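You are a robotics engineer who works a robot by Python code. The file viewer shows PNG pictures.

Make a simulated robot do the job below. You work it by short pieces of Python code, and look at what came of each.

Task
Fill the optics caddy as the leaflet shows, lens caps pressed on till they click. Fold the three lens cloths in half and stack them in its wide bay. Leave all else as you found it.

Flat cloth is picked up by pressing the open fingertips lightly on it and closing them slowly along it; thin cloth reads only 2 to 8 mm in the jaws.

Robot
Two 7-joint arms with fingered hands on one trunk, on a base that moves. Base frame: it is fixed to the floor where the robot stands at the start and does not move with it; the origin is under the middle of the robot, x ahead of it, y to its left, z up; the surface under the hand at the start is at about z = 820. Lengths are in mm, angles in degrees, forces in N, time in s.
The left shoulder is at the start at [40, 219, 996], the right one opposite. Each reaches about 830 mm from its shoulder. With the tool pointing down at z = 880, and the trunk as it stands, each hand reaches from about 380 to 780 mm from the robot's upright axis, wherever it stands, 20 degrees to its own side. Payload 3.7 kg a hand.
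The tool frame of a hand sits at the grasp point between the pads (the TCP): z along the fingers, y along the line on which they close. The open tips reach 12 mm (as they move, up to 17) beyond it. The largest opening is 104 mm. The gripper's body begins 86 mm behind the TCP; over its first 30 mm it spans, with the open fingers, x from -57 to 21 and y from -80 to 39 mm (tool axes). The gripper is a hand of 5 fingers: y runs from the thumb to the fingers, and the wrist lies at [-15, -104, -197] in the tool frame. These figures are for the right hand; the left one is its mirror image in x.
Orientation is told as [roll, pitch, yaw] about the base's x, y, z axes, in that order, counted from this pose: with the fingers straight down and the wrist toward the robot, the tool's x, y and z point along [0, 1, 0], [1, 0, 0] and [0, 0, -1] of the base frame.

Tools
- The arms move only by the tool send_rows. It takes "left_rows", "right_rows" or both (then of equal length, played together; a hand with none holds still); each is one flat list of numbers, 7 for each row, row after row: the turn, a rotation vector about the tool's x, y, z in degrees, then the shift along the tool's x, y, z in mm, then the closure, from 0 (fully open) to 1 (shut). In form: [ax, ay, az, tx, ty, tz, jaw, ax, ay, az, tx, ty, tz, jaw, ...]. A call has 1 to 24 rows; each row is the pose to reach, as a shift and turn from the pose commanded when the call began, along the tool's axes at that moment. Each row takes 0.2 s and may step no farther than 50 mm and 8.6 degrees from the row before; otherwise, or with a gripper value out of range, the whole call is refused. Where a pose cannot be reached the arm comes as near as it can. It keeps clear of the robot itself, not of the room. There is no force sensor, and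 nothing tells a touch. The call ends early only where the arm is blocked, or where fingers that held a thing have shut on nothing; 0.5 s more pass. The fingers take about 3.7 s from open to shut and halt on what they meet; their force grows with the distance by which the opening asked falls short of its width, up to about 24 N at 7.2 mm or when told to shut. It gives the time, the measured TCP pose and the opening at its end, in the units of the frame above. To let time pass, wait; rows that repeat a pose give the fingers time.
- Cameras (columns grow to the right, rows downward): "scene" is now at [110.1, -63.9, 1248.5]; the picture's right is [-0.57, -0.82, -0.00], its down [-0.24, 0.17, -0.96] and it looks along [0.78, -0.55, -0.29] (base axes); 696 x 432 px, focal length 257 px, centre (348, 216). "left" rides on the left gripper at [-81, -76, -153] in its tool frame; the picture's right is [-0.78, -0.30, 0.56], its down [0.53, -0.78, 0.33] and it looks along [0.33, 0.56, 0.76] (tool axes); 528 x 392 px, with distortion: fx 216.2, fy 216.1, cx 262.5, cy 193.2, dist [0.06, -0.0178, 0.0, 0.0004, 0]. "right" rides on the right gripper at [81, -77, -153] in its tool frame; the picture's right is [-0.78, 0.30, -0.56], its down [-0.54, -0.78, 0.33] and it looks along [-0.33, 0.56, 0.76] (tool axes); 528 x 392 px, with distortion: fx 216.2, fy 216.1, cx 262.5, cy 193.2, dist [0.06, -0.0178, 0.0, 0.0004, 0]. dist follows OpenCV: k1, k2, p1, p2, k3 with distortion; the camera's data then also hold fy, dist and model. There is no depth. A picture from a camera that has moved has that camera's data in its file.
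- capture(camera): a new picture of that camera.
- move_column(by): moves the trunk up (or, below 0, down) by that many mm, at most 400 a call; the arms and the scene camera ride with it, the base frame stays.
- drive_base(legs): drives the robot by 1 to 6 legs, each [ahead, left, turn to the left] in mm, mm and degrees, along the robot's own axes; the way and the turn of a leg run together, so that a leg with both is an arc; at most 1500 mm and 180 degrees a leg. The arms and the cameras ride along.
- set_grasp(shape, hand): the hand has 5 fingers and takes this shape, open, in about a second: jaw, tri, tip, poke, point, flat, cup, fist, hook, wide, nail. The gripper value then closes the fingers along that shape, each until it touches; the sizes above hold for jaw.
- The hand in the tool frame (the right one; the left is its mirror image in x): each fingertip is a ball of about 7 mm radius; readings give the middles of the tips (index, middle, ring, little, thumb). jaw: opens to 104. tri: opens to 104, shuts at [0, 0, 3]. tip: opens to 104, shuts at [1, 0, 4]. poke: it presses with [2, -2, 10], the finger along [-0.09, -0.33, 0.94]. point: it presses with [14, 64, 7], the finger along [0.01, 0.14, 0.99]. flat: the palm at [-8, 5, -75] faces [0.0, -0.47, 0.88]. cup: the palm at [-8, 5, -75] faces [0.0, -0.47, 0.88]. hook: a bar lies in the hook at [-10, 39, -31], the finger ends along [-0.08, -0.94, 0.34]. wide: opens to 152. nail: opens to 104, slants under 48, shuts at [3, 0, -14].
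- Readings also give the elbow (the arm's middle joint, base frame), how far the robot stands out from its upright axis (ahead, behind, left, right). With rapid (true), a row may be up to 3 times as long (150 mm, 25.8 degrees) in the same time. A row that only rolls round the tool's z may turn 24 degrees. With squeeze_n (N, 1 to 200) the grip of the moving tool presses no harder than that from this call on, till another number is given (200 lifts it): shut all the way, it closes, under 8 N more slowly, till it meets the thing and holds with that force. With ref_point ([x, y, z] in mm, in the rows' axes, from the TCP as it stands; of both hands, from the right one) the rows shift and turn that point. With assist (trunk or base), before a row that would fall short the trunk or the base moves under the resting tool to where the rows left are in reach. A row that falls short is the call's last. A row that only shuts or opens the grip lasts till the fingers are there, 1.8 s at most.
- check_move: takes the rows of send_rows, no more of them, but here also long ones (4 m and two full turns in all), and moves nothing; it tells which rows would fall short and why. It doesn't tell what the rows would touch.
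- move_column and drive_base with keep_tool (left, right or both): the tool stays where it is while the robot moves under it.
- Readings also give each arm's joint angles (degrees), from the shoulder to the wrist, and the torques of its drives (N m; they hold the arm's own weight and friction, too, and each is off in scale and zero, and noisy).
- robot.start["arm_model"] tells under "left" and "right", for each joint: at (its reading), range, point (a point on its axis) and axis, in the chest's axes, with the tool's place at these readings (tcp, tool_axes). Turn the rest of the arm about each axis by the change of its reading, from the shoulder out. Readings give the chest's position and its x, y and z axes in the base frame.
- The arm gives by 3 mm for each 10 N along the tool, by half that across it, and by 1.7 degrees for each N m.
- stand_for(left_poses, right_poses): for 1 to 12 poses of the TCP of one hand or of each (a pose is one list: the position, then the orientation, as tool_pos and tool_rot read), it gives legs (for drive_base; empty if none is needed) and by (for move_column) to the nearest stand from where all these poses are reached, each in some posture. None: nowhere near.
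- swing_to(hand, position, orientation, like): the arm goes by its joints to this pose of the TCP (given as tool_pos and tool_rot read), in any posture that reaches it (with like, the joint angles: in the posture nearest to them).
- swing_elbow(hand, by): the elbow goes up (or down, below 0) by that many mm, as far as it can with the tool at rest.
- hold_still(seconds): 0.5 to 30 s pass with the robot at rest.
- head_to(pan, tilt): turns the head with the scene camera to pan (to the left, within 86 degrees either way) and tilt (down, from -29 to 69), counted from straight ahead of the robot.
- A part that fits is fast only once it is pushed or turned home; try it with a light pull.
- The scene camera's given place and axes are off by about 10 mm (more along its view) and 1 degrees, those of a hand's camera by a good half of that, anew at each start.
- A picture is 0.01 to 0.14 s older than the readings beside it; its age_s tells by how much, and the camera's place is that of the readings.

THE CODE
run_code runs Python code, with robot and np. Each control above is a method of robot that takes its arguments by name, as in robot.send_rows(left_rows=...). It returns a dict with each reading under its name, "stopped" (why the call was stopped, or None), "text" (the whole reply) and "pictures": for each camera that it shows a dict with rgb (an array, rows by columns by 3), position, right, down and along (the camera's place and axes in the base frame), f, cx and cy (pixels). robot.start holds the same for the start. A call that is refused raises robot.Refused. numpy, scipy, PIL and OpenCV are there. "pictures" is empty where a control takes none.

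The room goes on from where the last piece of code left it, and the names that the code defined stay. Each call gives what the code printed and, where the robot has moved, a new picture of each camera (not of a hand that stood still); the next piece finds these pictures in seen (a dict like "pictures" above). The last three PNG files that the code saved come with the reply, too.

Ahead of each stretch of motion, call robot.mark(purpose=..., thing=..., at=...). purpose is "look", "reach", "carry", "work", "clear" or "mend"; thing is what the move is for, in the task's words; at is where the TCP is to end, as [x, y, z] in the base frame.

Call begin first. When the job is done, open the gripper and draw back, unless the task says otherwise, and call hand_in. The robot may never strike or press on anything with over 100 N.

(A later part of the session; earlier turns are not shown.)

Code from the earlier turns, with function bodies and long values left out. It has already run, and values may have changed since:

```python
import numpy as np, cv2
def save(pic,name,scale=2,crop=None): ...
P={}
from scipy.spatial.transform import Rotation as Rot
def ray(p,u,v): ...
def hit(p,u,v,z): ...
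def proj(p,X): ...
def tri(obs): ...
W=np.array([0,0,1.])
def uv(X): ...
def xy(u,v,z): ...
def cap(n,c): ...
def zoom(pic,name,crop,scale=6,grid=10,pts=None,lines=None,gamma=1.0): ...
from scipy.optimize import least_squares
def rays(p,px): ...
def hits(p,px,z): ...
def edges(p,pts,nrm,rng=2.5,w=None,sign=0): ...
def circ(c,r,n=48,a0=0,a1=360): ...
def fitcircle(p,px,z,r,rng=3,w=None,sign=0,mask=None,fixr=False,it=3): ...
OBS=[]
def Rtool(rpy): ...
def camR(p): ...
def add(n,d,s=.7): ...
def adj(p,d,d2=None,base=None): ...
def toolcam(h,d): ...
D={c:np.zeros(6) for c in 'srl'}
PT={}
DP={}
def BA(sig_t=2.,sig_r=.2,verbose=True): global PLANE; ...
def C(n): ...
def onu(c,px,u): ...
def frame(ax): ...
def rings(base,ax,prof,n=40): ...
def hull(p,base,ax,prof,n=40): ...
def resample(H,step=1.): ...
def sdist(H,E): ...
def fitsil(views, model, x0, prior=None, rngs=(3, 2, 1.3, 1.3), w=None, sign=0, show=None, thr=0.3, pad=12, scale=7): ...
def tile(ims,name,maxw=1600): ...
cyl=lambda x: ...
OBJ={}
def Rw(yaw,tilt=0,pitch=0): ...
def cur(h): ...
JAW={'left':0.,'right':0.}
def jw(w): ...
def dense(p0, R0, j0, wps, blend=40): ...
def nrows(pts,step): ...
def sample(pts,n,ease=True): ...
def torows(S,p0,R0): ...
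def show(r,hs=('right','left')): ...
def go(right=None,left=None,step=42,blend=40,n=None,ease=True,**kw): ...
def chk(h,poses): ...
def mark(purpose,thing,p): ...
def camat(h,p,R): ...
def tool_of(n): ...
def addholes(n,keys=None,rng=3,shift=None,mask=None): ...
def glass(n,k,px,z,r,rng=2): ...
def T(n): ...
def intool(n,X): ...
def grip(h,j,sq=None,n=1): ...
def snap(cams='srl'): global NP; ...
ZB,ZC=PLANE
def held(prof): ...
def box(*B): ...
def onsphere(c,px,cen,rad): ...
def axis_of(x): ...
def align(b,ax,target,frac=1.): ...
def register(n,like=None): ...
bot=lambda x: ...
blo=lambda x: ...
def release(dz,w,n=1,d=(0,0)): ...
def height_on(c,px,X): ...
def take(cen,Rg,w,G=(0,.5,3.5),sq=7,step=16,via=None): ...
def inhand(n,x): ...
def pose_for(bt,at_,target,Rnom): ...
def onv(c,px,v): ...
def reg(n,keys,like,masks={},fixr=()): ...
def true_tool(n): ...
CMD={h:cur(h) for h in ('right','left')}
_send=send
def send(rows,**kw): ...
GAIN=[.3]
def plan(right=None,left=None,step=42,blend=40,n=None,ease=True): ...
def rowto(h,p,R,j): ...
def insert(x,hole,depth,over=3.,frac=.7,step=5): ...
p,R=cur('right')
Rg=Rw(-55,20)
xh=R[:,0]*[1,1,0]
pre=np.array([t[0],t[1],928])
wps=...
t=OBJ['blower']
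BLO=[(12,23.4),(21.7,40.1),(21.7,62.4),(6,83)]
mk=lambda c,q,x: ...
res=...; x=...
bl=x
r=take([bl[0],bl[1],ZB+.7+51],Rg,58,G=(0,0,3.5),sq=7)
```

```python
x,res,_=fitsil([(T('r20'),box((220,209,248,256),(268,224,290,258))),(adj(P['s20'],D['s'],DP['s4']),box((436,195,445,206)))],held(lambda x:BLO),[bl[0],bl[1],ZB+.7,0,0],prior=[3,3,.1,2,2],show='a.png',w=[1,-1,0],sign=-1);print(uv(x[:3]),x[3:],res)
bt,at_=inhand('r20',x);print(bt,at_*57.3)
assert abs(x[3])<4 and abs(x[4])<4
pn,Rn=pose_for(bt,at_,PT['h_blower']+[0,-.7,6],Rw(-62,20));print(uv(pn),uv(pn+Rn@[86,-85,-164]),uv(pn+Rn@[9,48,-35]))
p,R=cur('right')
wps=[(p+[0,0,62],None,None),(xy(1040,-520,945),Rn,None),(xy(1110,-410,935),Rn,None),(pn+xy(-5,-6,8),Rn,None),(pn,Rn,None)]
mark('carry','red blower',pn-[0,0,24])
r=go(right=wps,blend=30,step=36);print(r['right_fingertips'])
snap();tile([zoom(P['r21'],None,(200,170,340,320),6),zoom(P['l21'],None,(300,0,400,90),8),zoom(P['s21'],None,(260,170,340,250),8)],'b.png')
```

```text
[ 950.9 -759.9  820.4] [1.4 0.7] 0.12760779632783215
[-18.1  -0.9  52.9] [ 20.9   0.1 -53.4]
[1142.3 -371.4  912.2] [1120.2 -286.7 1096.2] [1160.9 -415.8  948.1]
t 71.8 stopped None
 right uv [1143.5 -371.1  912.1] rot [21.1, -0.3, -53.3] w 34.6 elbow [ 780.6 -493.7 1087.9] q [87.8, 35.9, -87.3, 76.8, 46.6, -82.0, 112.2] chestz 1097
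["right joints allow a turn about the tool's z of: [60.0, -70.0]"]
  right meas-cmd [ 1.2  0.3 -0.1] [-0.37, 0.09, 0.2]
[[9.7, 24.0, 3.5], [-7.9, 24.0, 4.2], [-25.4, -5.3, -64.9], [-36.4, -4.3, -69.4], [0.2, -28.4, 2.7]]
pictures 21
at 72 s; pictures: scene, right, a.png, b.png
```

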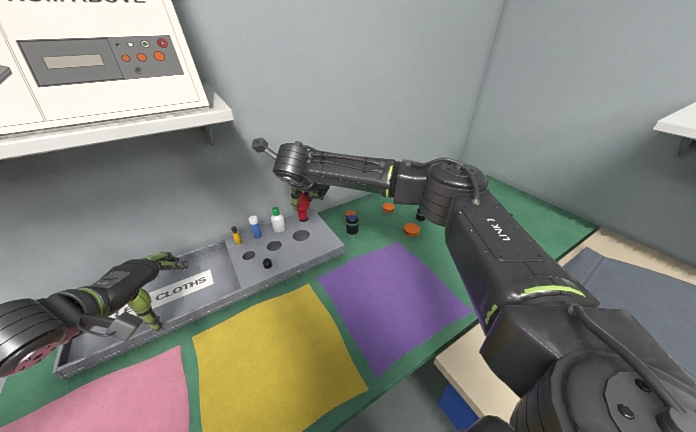

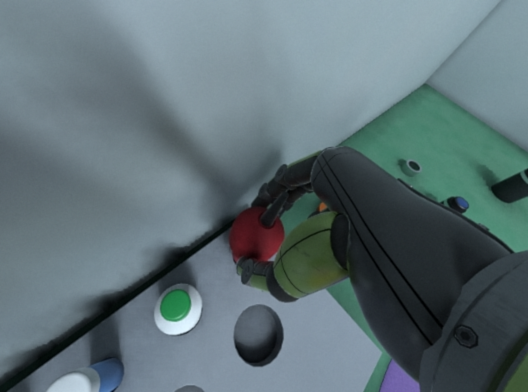

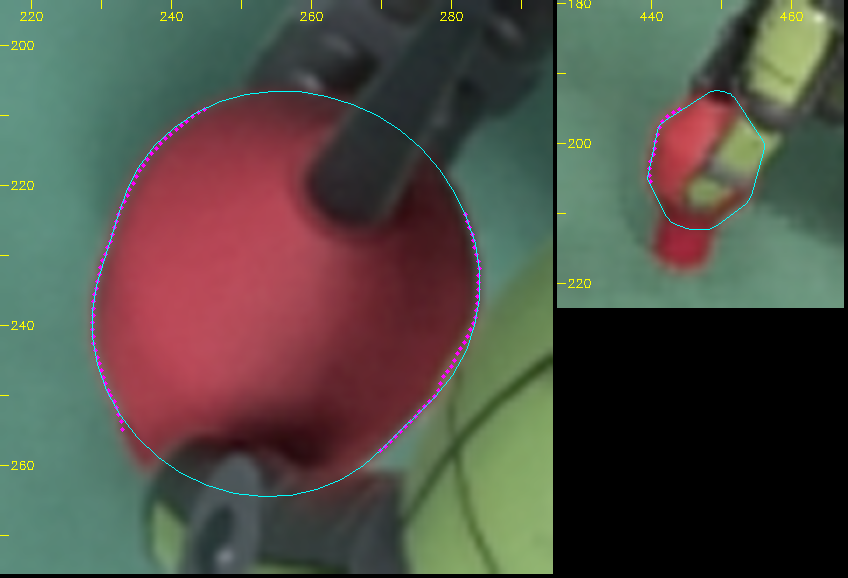

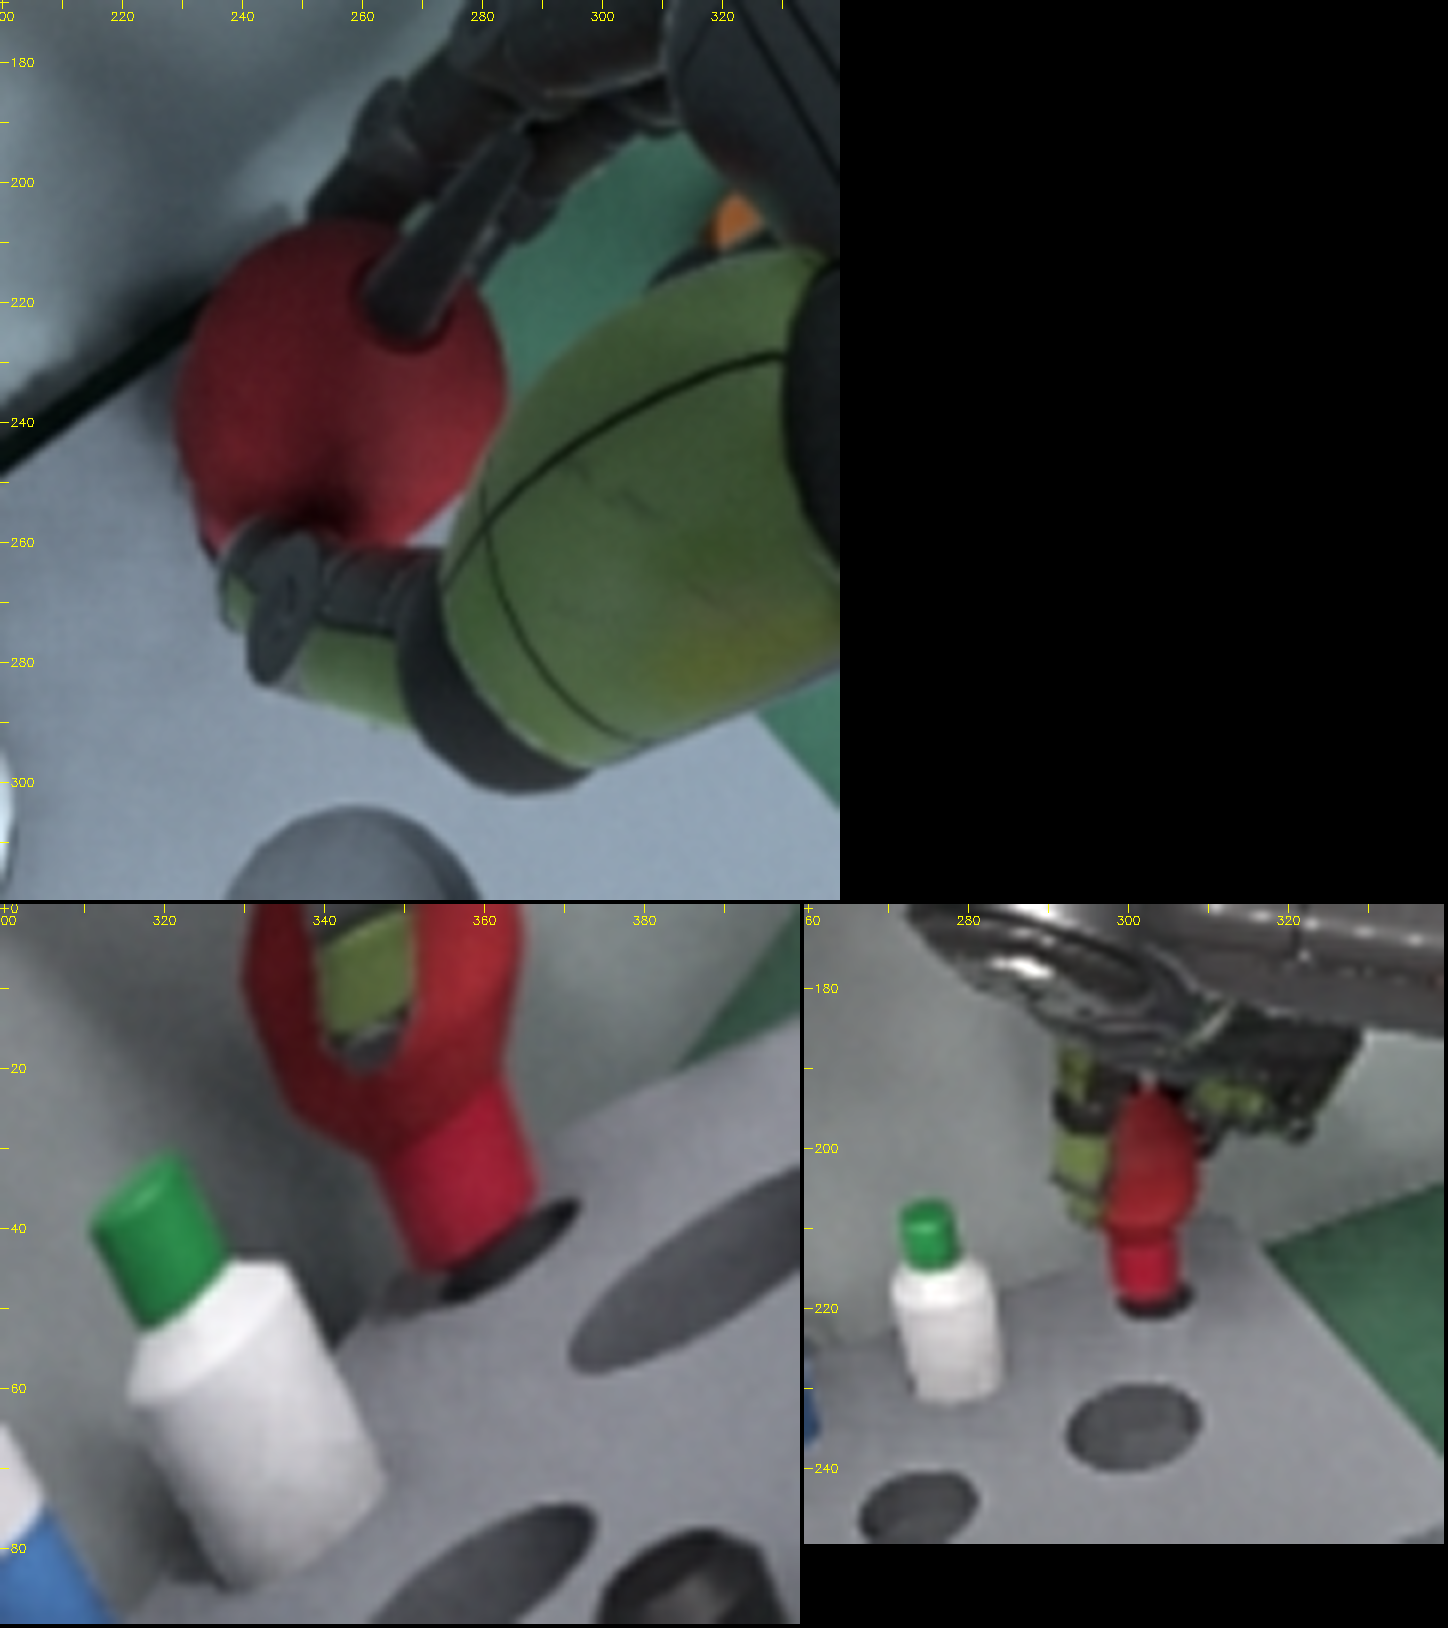

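```python
def fitpose(views,x0,prior,rngs=(2.5,1.6,1.3,1.3),show=None,thr=.3,pad=10,scale=7):
    # views: (cam, mask, profile(x), w, sign); x = foot xyz, lean u, lean v, extras
    x=np.array(x0,float);H=lambda v,y:hull(v[0],y[:3],axis_of(y),v[2](y) if callable(v[2]) else v[2])
    for rg in rngs:
        Es=[]
        for v in views:
            c,m=v[:2];q,n=resample(H(v,x));ok=np.ones(len(q),bool) if m is None else m(c,q,x)
            Hh,Ww=c['rgb'].shape[:2];ok&=(q[:,0]>3)&(q[:,1]>3)&(q[:,0]<Ww-4)&(q[:,1]<Hh-4)
            e,s=edges(c,q[ok],n[ok],rg,v[3],v[4]);Es.append(e[s>thr*np.median(s[s>0])])
        f=lambda y:np.concatenate([sdist(H(v,y),E)/.3 for v,E in zip(views,Es)]+[(y-np.array(x0))/np.array(prior)*3])
        sol=least_squares(f,x,loss='cauchy',f_scale=1.5);x=sol.x
    ims=[]
    for v,E in zip(views,Es):
        h=H(v,x);ims.append(zoom(v[0],None,(*(h.min(0)-pad),*(h.max(0)+pad)),scale,pts=E,lines=[h],gamma=.7))
    if show: tile(ims,show)
    return x,[round(float(np.median(sdist(H(v,x),E))),2) for v,E in zip(views,Es)]
reg('l21',['h_S','h_M','h_L'],'l17');reg('s21',['h_S','h_M','h_L'],'s17');reg('r21',['h_L'],'r17')
p,R=true_tool('r21');print('by in-hand',uv(p+R@bt-PT['h_blower']),np.degrees(uv(R@at_)[:2]))
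RED=([1,-1,0],-1);foot=lambda x:[(x[5],0),(x[5],23)]
x,res=fitpose([(C('r21'),box((220,209,248,252),(274,222,290,243)),BLO,*RED),(C('l21'),box((340,33,375,50),(360,25,375,40)),foot,*RED),(C('s21'),box((290,213,312,225)),foot,*RED),(C('l21'),box((325,3,343,29),(360,3,370,20)),BLO,*RED)],[*(p+R@bt),0,0,12],[5,5,5,4,4,1],show='a.png')
print('off',uv(x[:3]-PT['h_blower']),x[3:],res)
```

```text
reg l21 [0.08, 0.02, 0.03, -0.35, 0.84, -0.45] rms 0.01
['h_S d30.8 res0.11 n48', 'h_M d37.6 res0.16 n48', 'h_L d45.6 res0.19 n48']
reg l21 [0.08, 0.02, 0.03, -0.35, 0.84, -0.45] rms 0.01
reg s21 [0.01, 0.0, -0.03, 0.29, -0.18, -0.1] rms 0.01
['h_S d30.5 res0.21 n48', 'h_M d37.4 res0.19 n48', 'h_L d45.3 res0.17 n48']
reg s21 [0.01, 0.0, -0.03, 0.29, -0.18, -0.1] rms 0.01
reg r21 [-0.15, -0.08, 0.01, 0.09, 0.84, 0.37] rms 0.01
['h_L d46.1 res0.06 n48']
reg r21 [-0.15, -0.08, 0.01, 0.09, 0.84, 0.37] rms 0.01
by in-hand [ 2.  -0.8  6.9] [0.1 0.5]
off [ 4.7 -0.9  7.1] [-2.8  0.5 11.9] [-0.06, -0.11, 0.15, 0.01]
at 72 s; pictures: a.png
```

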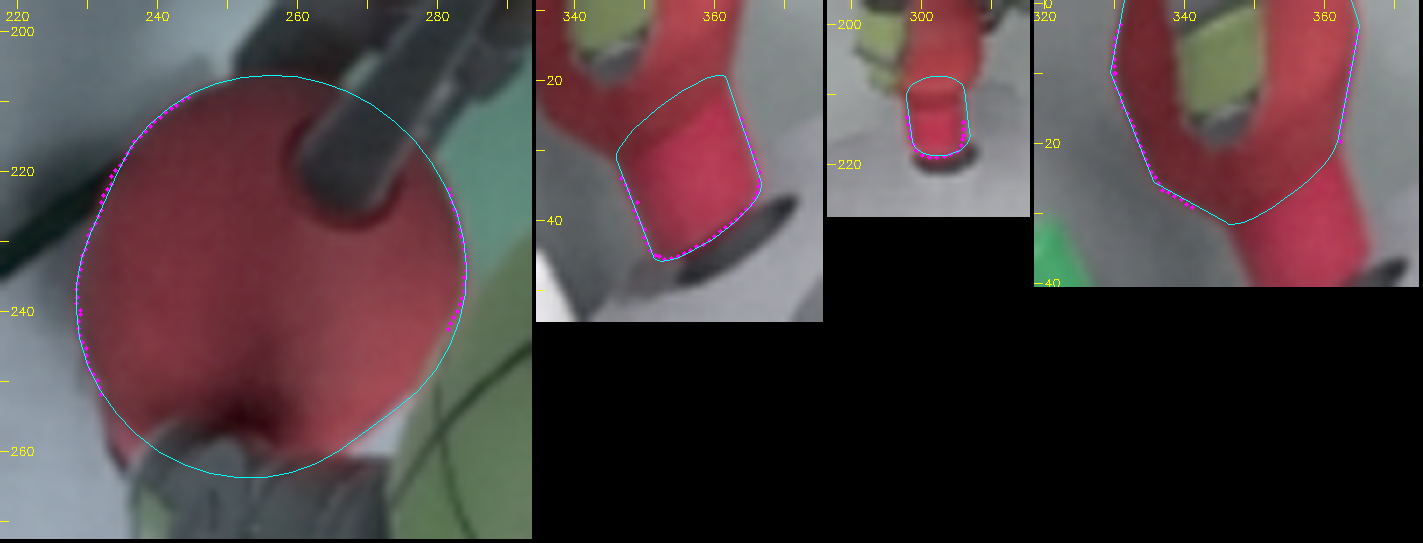

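```python
c=C('r21');a=axis_of(x)
zoom(c,'a.png',(220,180,300,275),10,pts=proj(c,[x[:3]+119.5*a,x[:3]+83*a]),lines=[hull(c,x[:3],a,[(12,0),(12,1)])],gamma=.5)
print(proj(c,x[:3]+119.5*a))
```

```text
[283.6 199.6]
at 72 s; pictures: a.png
```

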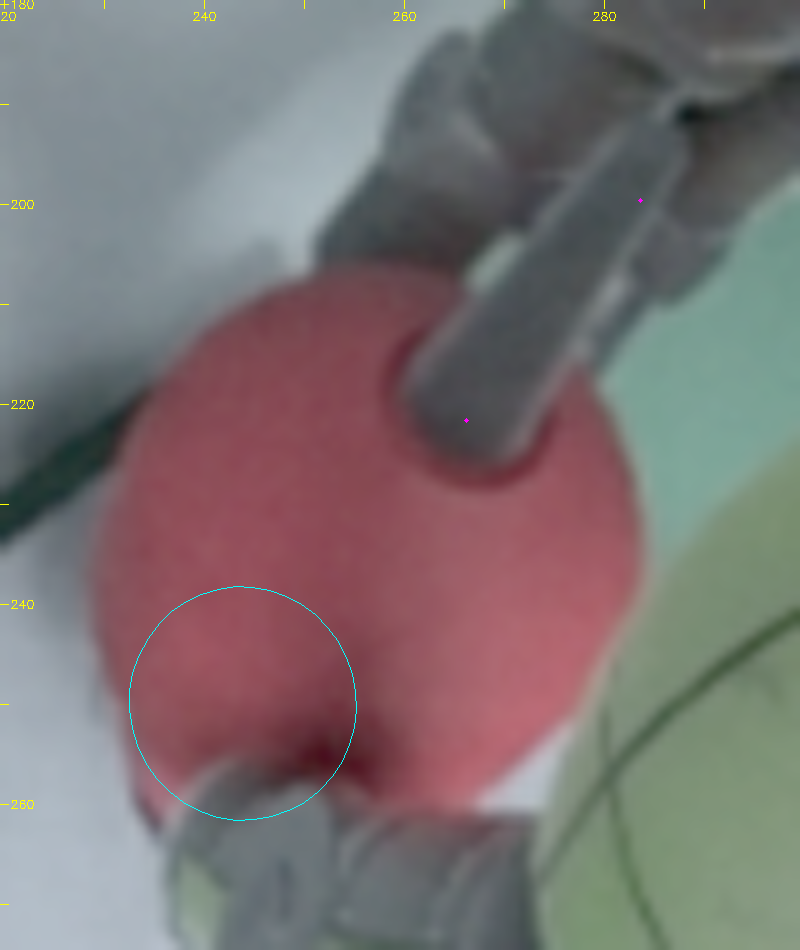

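```python
def fitpose(views,x0,prior,rngs=(2.5,1.6,1.3,1.3),show=None,thr=.3,pad=10,scale=7,points=()):
    x=np.array(x0,float);H=lambda v,y:hull(v[0],y[:3],axis_of(y),v[2](y) if callable(v[2]) else v[2])
    for rg in rngs:
        Es=[]
        for v in views:
            c,m=v[:2];q,n=resample(H(v,x));ok=np.ones(len(q),bool) if m is None else m(c,q,x)
            Hh,Ww=c['rgb'].shape[:2];ok&=(q[:,0]>3)&(q[:,1]>3)&(q[:,0]<Ww-4)&(q[:,1]<Hh-4)
            e,s=edges(c,q[ok],n[ok],rg,v[3],v[4]);Es.append(e[s>thr*np.median(s[s>0])])
        def f(y):
            r=[sdist(H(v,y),E)/.3 for v,E in zip(views,Es)]+[(y-np.array(x0))/np.array(prior)*3]
            for c,px,h,s in points: r.append(np.tile((proj(c,y[:3]+h*axis_of(y))-px)/s,9))
            return np.concatenate(r)
        sol=least_squares(f,x,loss='soft_l1',f_scale=1.);x=sol.x
    ims=[]
    for v,E in zip(views,Es):
        h=H(v,x);ims.append(zoom(v[0],None,(*(h.min(0)-pad),*(h.max(0)+pad)),scale,pts=E,lines=[h],gamma=.7))
    if show: tile(ims,show)
    return x,[round(float(np.median(sdist(H(v,x),E))),2) for v,E in zip(views,Es)]+[proj(c,x[:3]+h*axis_of(x))-px for c,px,h,s in points]
x,res=fitpose([(C('r21'),box((220,209,248,250),(274,222,290,243)),BLO,*RED),(C('r21'),box((228,254,236,262)),foot,*RED),(C('l21'),box((340,33,375,50),(360,25,375,40)),foot,*RED),(C('s21'),box((290,213,312,225)),foot,*RED),(C('l21'),box((325,3,343,29),(360,3,370,20)),BLO,*RED)],[*(p+R@bt),0,0,12],[5,5,5,4,4,1],show='a.png',points=[(C('r21'),(284.5,194.5),119.6,.7),(C('r21'),(266.7,220.5),83,.7)])
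print('off',uv(x[:3]-PT['h_blower']),x[3:],res)
```

```text
off [2.8 1.6 7.4] [-0.9 -2.  11.8] [-0.16, 0.33, -0.17, -0.26, 0.03, array([0. , 0.2]), array([-0.1, -0.7])]
at 72 s; pictures: a.png
```

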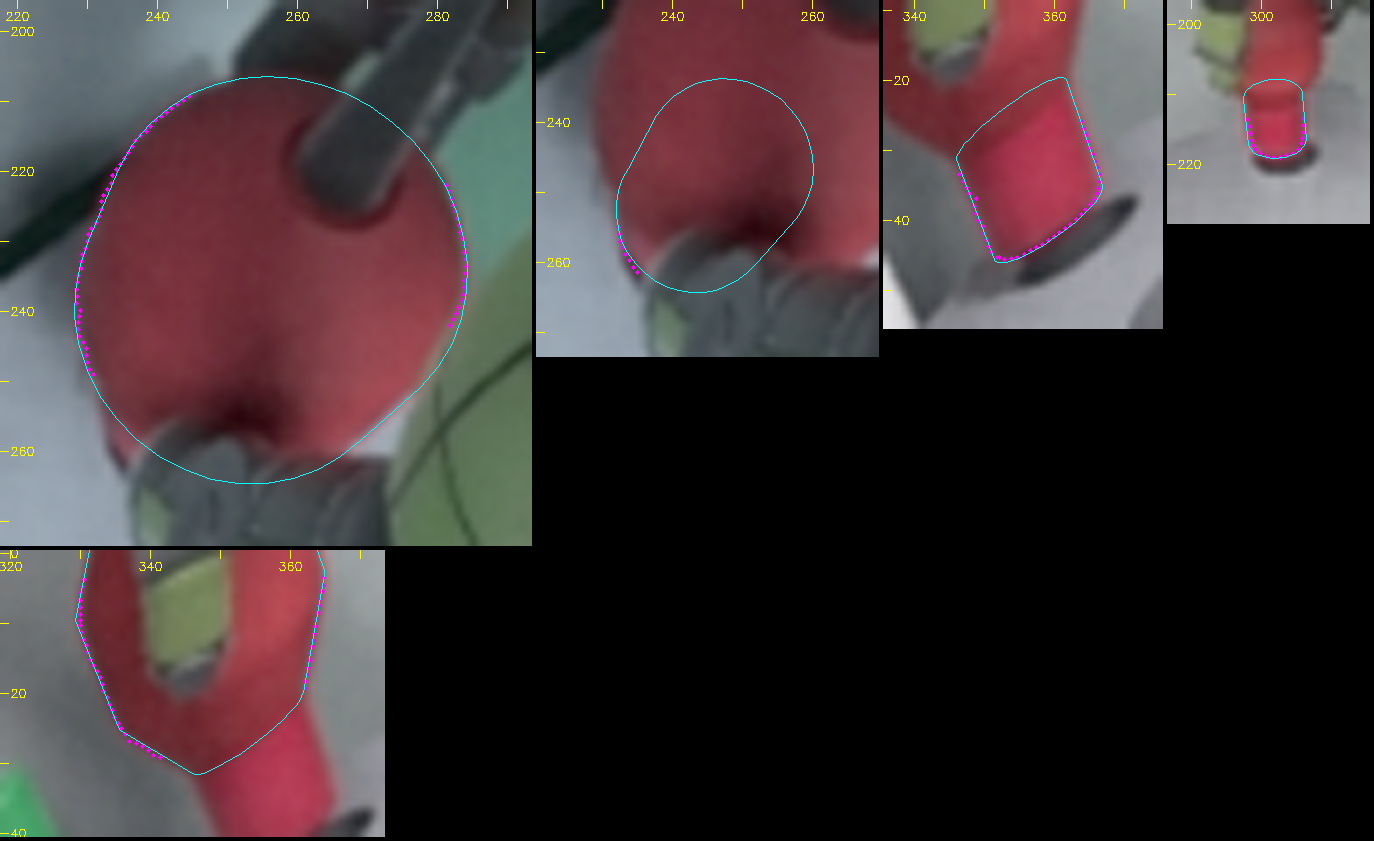

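```python
pn,Rn=align(x[:3],axis_of(x),PT['h_blower']+[0,0,2.2],.8)
r=go(right=[(pn,Rn,None)],n=2);print(uv(pn))
snap();reg('l22',['h_S','h_M','h_L'],'l21');reg('s22',['h_S','h_M','h_L'],'s21');reg('r22',['h_L'],'r21')
x,res=fitpose([(C('r22'),box((220,209,248,250),(274,222,290,243)),BLO,*RED),(C('r22'),box((228,254,236,262)),foot,*RED),(C('l22'),box((340,37,375,55),(363,28,375,40)),foot,*RED),(C('s22'),box((290,214,312,225)),foot,*RED),(C('l22'),box((325,3,345,31),(360,3,375,22)),BLO,*RED)],[*(PT['h_blower']+[0,0,2.2]),0,0,12],[5,5,5,4,4,1],show='a.png',points=[(C('r22'),(284.5,194.5),119.6,.7),(C('r22'),(266.7,220.5),83,.7)])
print('off',uv(x[:3]-PT['h_blower']),x[3:],res)
tile([zoom(P['l22'],None,(335,15,385,60),14),zoom(P['s22'],None,(290,205,316,228),25)],'b.png')
```

```text
t 73.3 stopped None
 right uv [1142.  -370.7  906.3] rot [19.7, -1.5, -53.3] w 34.6 elbow [ 783.  -490.  1086.1] q [87.6, 35.1, -88.0, 76.5, 45.7, -82.9, 112.0] chestz 1097
["right joints allow a turn about the tool's z of: [60.0, -70.0]"]
  right meas-cmd [ 0.6  0.6 -0.7] [-0.14, -0.11, -0.02]
[1141.4 -371.2  907. ]
pictures 22
reg l22 [0.08, 0.02, 0.03, -0.3, 0.7, -0.46] rms 0.02
['h_S d30.9 res0.09 n48', 'h_M d37.7 res0.13 n48', 'h_L d45.5 res0.24 n48']
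reg l22 [0.08, 0.02, 0.03, -0.3, 0.7, -0.46] rms 0.02
reg s22 [0.0, 0.01, -0.03, 0.3, -0.21, -0.11] rms 0.01
['h_S d30.5 res0.18 n48', 'h_M d37.4 res0.20 n48', 'h_L d45.4 res0.18 n48']
reg s22 [0.0, 0.01, -0.03, 0.3, -0.21, -0.11] rms 0.01
reg r22 [-0.14, -0.09, 0.01, 0.23, 1.08, 0.3] rms 0.01
['h_L d46.1 res0.08 n48']
reg r22 [-0.14, -0.09, 0.01, 0.23, 1.08, 0.3] rms 0.01
off [ 0.4 -0.2  1.6] [ 0.2  0.1 11.7] [-0.21, 0.41, -0.16, -0.16, 0.02, array([-0.6,  0. ]), array([-0.3, -0.7])]
at 73 s; pictures: scene, right, a.png, b.png
```

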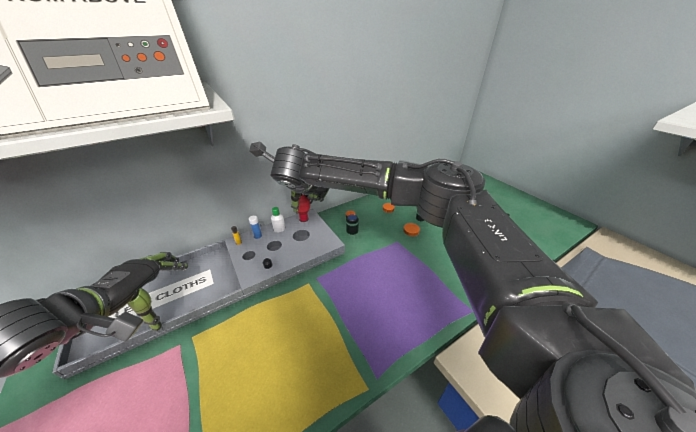

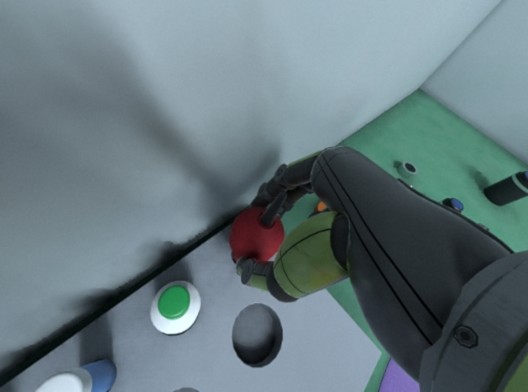

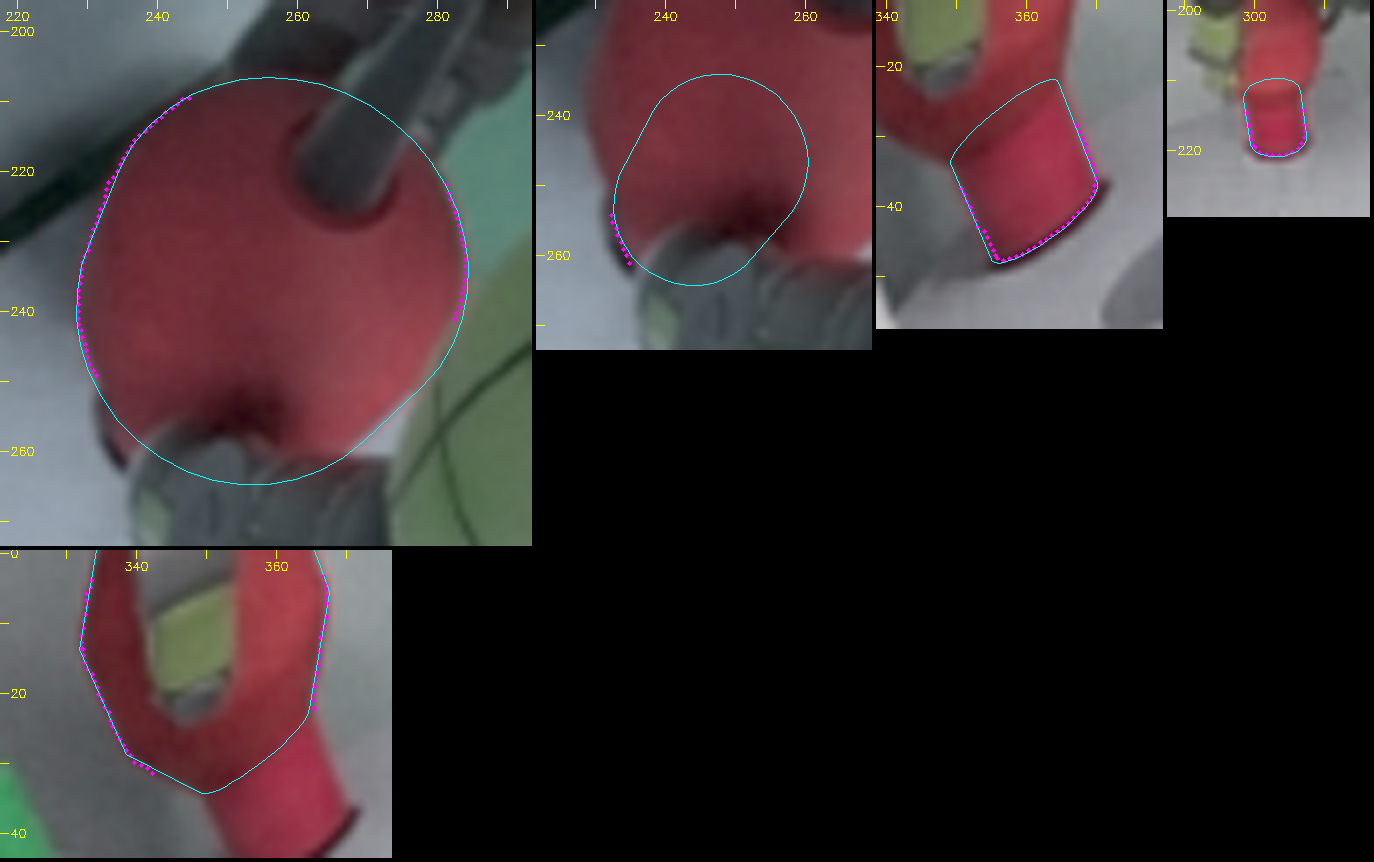

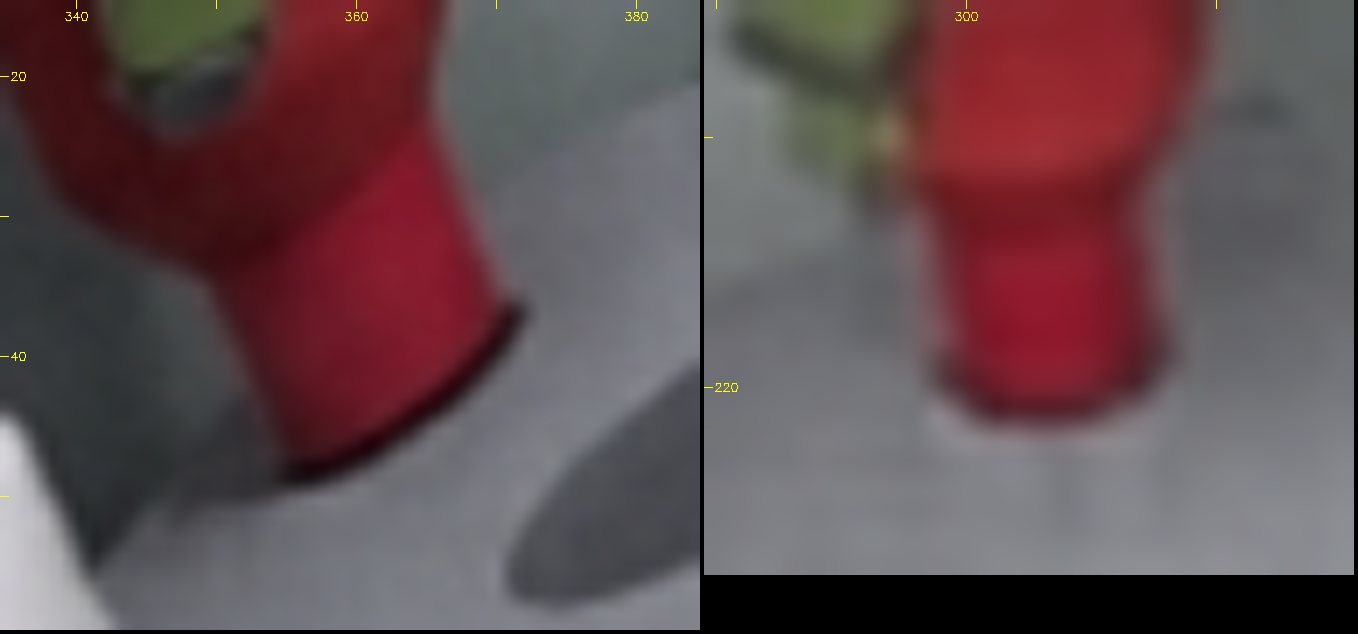

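```python
p,R=cur('right')
r=go(right=[(p+xy(-.3,0,-20),R,None)],step=5)
snap('rl');tile([zoom(P['r23'],None,(200,170,340,320),5),zoom(P['l23'],None,(300,0,400,90),8)],'a.png')
glass('r11','lensL',(190,148),883.5,17);add('r11',dict(blower=(17,92)),1)
glass('r15','lensM',(217.7,201.3),869,12.7);glass('r16','lensM',(227,174.5),869,12.7);glass('r19','lensS',(163.7,265.7),858,9.3);glass('r20','lensS',(154,252.5),858,9.3)
def ringtop(n,k,px,z,r,w,sign):
    f=fitcircle(C(n),px,z,r,rng=2,w=w,sign=sign);OBS[:]=[o for o in OBS if not(o[0]==n and o[1]==k)];OBS.append((n,k,f['px'],.35));print(n,k,f['px'],'d %.1f res %.2f'%(2*f['r'],f['res']))
ringtop('r19','ring',(170.6,196.8),834,10.3,[1,0,1],1);ringtop('r4','ring',(82.9,109.7),834,10.3,[1,0,1],1);ringtop('r5','ring',(68.3,66.2),834,10.3,[1,0,1],1);ringtop('r20','ring',(164,172.5),834,10.3,[1,0,1],1)
ringtop('r19','ringo',(170.6,196.8),834,13.5,[1,0,1],-1);OBS.pop()
reg('r15',['h_L','h_blower'],'r3');add('r15',dict(h_FR=(190.7,291.3),bottle=(251.1,241.5)),.5)
add('r19',dict(blower=(262.2,231.3)),.5)
tile([zoom(P['r19'],None,(50,190,150,385),5),zoom(P['r20'],None,(15,170,135,392),5),zoom(P['r16'],None,(190,110,360,220),5)],'b.png')
```

```text
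t 75.2 stopped None
 right uv [1142.1 -370.8  886.1] rot [19.7, -1.5, -53.3] w 34.6 elbow [ 782.2 -489.2 1076.1] q [85.4, 35.0, -88.3, 76.2, 44.2, -81.4, 113.2] chestz 1097
["right joints allow a turn about the tool's z of: [60.0, -70.0]"]
  right meas-cmd [ 0.5 -0.1 -0.2] [0.0, -0.0, -0.0]
pictures 23
r11 lensL [191.4 146.3] d 33.5 res 0.07
r15 lensM [217.7 200.9] d 25.4 res 0.09
r16 lensM [228.2 173. ] d 25.4 res 0.09
r19 lensS [163.7 266.1] d 18.1 res 0.06
r20 lensS [153.7 251.9] d 18.1 res 0.07
r19 ring [170.6 196.2] d 22.3 res 0.06
r4 ring [ 83.2 109.7] d 22.2 res 0.05
r5 ring [68.8 66.3] d 22.5 res 0.06
r20 ring [164.3 172.6] d 22.3 res 0.05
r19 ringo [170.6 196.3] d 30.2 res 0.07
reg r15 [-0.05, -0.02, 0.1, 0.03, -0.34, 0.86] rms 0.11
['h_L d46.2 res0.10 n48', 'h_blower d27.2 res0.08 n48']
reg r15 [-0.05, -0.02, 0.1, 0.02, -0.35, 0.86] rms 0.11
at 75 s; pictures: scene, right, a.png, b.png
```

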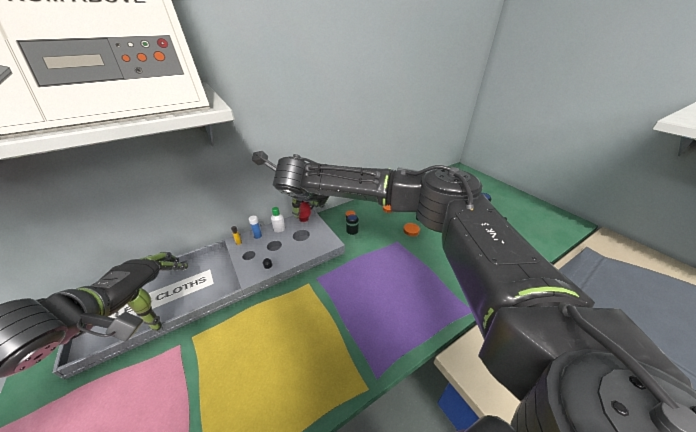

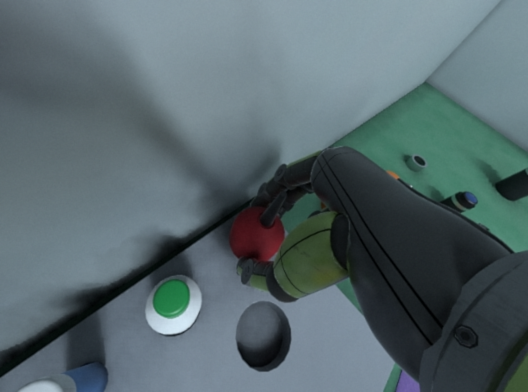

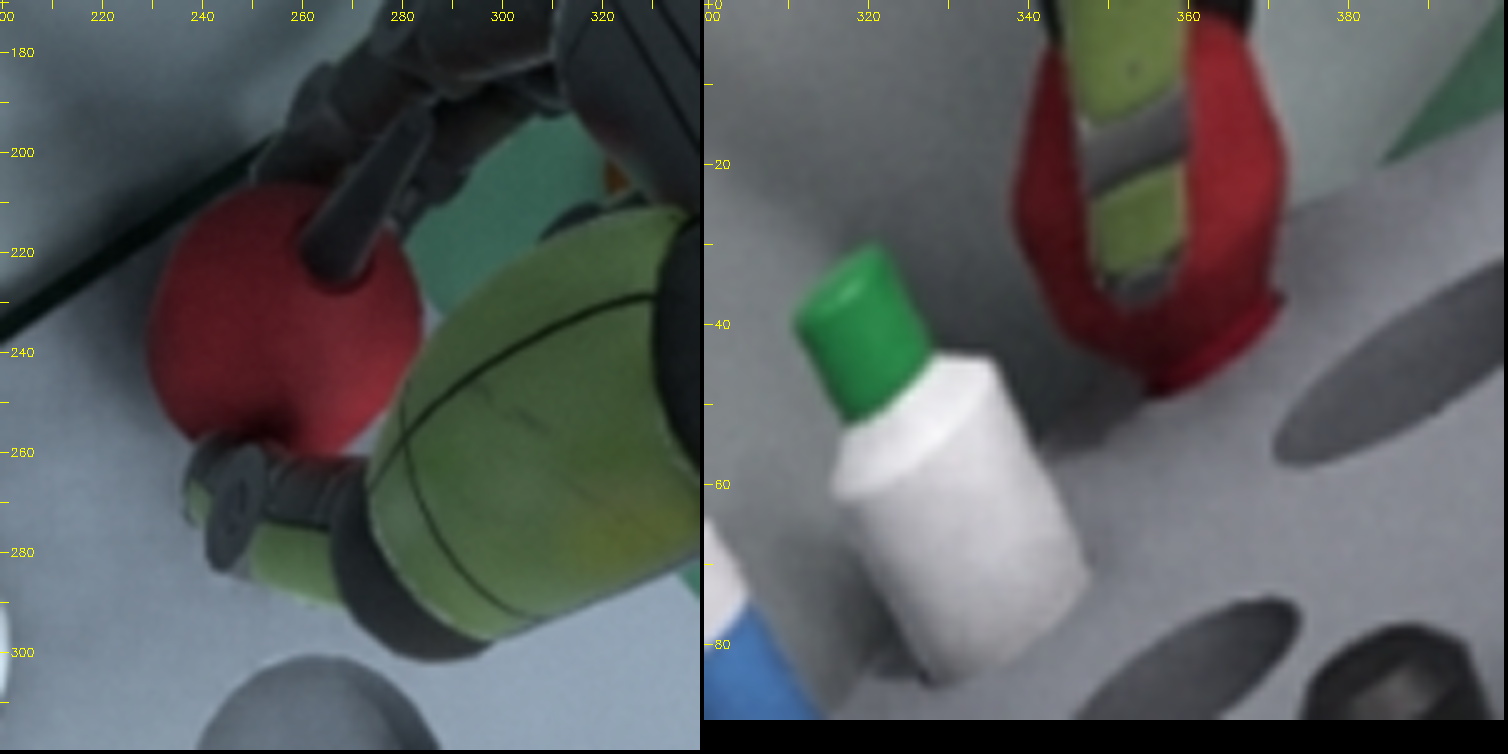

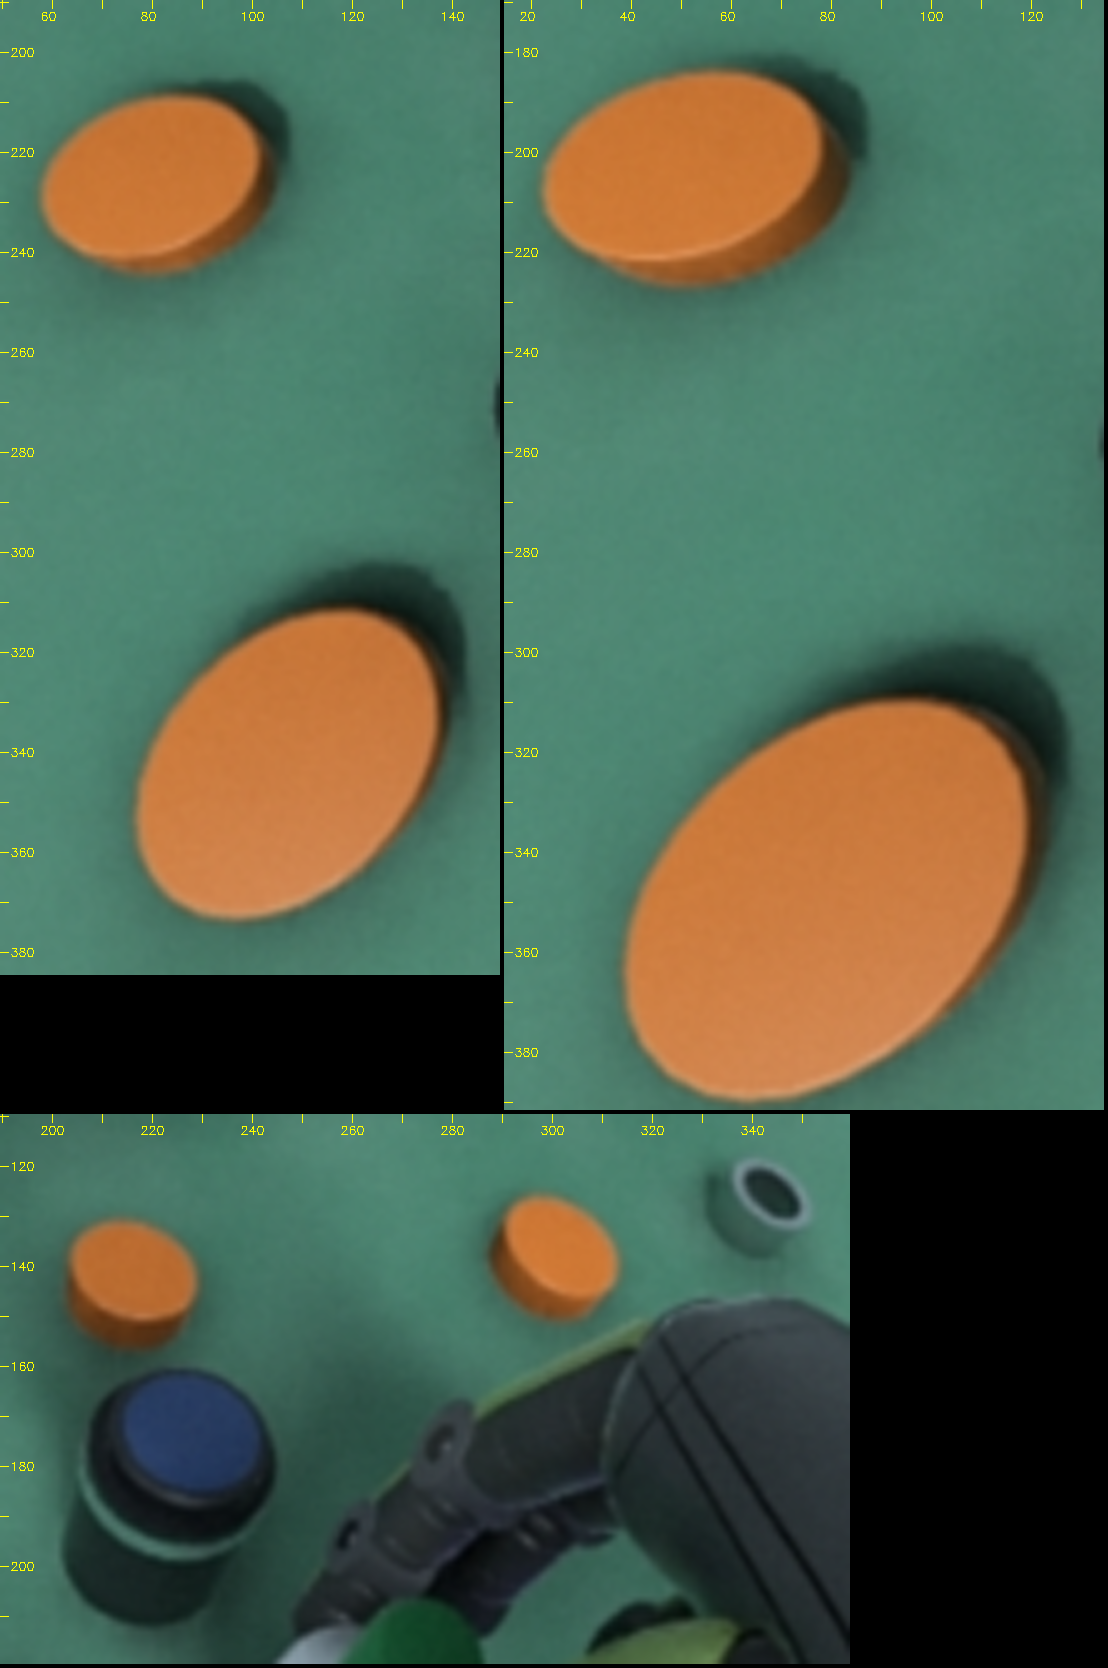

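```python
import time
OW=[1,.3,-.3]
ringtop('r19','capM',(80,224.5),830,18.5,[1,0,0],-1);ringtop('r20','capM',(51,202),830,18.5,[1,0,0],-1);ringtop('r16','capM',(301.7,136.3),830,18.5,[1,0,0],-1)
ringtop('r19','capL',(109,341),830,22.5,[1,0,0],-1);ringtop('r20','capL',(82,347),830,22.5,[1,0,0],-1)
ringtop('r16','capS',(216.3,140.6),830,15,[1,0,0],-1);ringtop('r15','capS',(210,168.5),830,15,[1,0,0],-1);add('r16',dict(ring=(344,125.5),h_FR=(195.5,285.5)),.6)
OBS[:]=[o for o in OBS if not (o[0][0] in 'sl' and int(o[0][1:])>8)]
t0=time.time();BA(verbose=False);print(time.time()-t0);ZB,ZC=PLANE
for k in ('lensS','lensM','lensL','capS','capM','capL','ring','h_S','h_M','h_L'): print(k,uv(PT[k]))
for n in ('r4','r5','r11','r15','r16','r19','r20','r17','r21'): print(n,np.round(DP[n],2).tolist())
```

```text
r19 capM [ 80.3 224.3] d 37.0 res 0.10
r20 capM [ 51.3 202. ] d 36.9 res 0.08
r16 capM [302.1 136. ] d 37.6 res 0.16
r19 capL [108.3 340.7] d 44.7 res 0.07
r20 capL [ 81.  346.7] d 44.6 res 0.07
r16 capS [216.6 140.7] d 30.0 res 0.06
r15 capS [210.2 168.3] d 30.3 res 0.09
cost 40.306853081854634 380
s [ 0.47 -0.11  0.54 10.32 -1.34 -2.82] [0.15 0.13 0.1  1.83 1.91 1.37]
r [-0.21 -0.18 -0.33  2.6  -0.32  3.95] [0.15 0.13 0.13 0.6  0.64 1.26]
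l [-0.26 -0.36 -0.37  0.95  2.4  -4.93] [0.17 0.18 0.14 0.94 0.87 1.48]
planes [819.68 850.34] [1.57 1.2 ] stand [-2.   -0.57  0.11]
4.212597608566284
lensS [ 986.1 -687.4  858. ]
lensM [1053.1 -478.3  870.4]
lensL [ 907.  -861.   885.6]
capS [1115.1 -511.8  830.9]
capM [1079.9 -637.5  829.4]
capL [ 959.2 -623.6  829.7]
ring [1067.3 -729.4  833. ]
h_S [1085.6 -192.9  850.3]
h_M [1084.7 -257.9  850.3]
h_L [1083.8 -333.   850.4]
r4 [0.18, 0.12, -0.05, -0.05, -0.22, -1.14]
r5 [0.04, -0.02, -0.11, -0.35, 0.18, -1.81]
r11 [0.1, -0.01, -0.08, 0.17, 0.33, 0.9]
r15 [-0.03, -0.03, -0.01, -0.34, -0.12, 0.41]
r16 [-0.04, -0.01, -0.07, 0.68, -0.32, -0.5]
r19 [0.01, 0.03, 0.04, 0.08, 0.18, -0.19]
r20 [0.02, -0.01, -0.0, 0.21, -0.1, -0.59]
r17 [-0.01, -0.01, -0.01, 0.02, -0.08, 0.5]
r21 [0.0, -0.0, -0.0, 0.01, 0.02, -0.0]
at 75 s; pictures: none, as the robot has not moved
```

```python
ims=[];LEN={}
for k,r_,vs in (('lensS',14,[('r4',None),('r5',None),('r20',None)]),('lensM',17.5,[('r15',None),('r16',None)]),('lensL',21.5,[('r11',None),('r5',lambda c,q,x:~((q[:,0]>268)&(q[:,1]>155))),('r4',lambda c,q,x:~((q[:,0]>255)&(q[:,1]>175))),('r12',None)])):
    if 'r12' not in DP: DP['r12']=DP['r11']
    X=PT[k];H_=X[2]-ZB
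    m=lambda x:([X[0]+x[0],X[1]+x[1],ZB],W,[(x[2],0),(x[2],x[3]),(x[4],H_-.5)])
    x,res,im=fitsil([(C(n),mm) for n,mm in vs],m,[0,0,r_,H_-7,r_-3],prior=[3,3,5,10,5],w=[0,1,0],sign=1,pad=6,scale=5);ims+=im;LEN[k]=dict(r=x[2],hs=x[3],rn=x[4],H=H_);print(k,x[:2],'d %.1f shoulder %.1f neck d %.1f H %.1f res %.2f'%(2*x[2],x[3],2*x[4],H_,res))
for k,r_,vs in (('capS',15,['r15','r16','s3']),('capM',18.5,['r19','r20','r16','s3','r7']),('capL',22.5,['r19','r20','s3','s4'])):
    X=PT[k];m=lambda x:([X[0]+x[0],X[1]+x[1],ZB+x[4]],W,[(x[2],0),(x[2],x[3])])
    x,res,im=fitsil([(C(n),None) for n in vs],m,[0,0,r_,11,0],prior=[3,3,5,10,3],w=[1,-1,0],sign=-1,pad=6,scale=4);ims+=im;LEN[k]=dict(r=x[2],H=x[3]);print(k,x[:2],'d %.1f H %.1f z0 %.1f res %.2f'%(2*x[2],x[3],x[4],res),X[2]-ZB)
X=xy(1028,-232,ZC)
m=lambda x:([x[0],x[1],ZC],W,[(x[2],0),(x[2],x[3]),(x[4],x[5])])
x,res,im=fitsil([(C(n),None) for n in ('r8','l7','r13','l3','s3','r3')],m,[X[0],X[1],10,13,7,18],prior=[20,20,5,10,5,10],w=[1,1,1],sign=1,pad=6,scale=6,rngs=(5,4,3,2,1.3));ims+=im;PEG=x;print('peg',uv([x[0],x[1],ZC]),x[2:],res)
tile(ims,'a.png')
```

```text
lensS [ 0.1 -0.1] d 28.6 shoulder 31.6 neck d 21.8 H 38.4 res 0.12
lensM [0.2 0. ] d 35.2 shoulder 44.4 neck d 28.9 H 50.7 res 0.12
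lensL [ 0.6 -0.5] d 42.9 shoulder 59.4 neck d 36.3 H 65.9 res 0.18
capS [ 0.4 -0.3] d 29.7 H 11.9 z0 -1.0 res 0.09 11.180285346002847
capM [-0.  -0.2] d 37.0 H 11.7 z0 -1.7 res 0.13 9.714988005378359
capL [ 0.  -0.3] d 45.0 H 10.5 z0 -0.2 res 0.15 9.987463621120583
peg [1027.1 -222.2  850.3] [10.  14.   6.7 19.1] 0.12134973630786117
at 75 s; pictures: a.png
```

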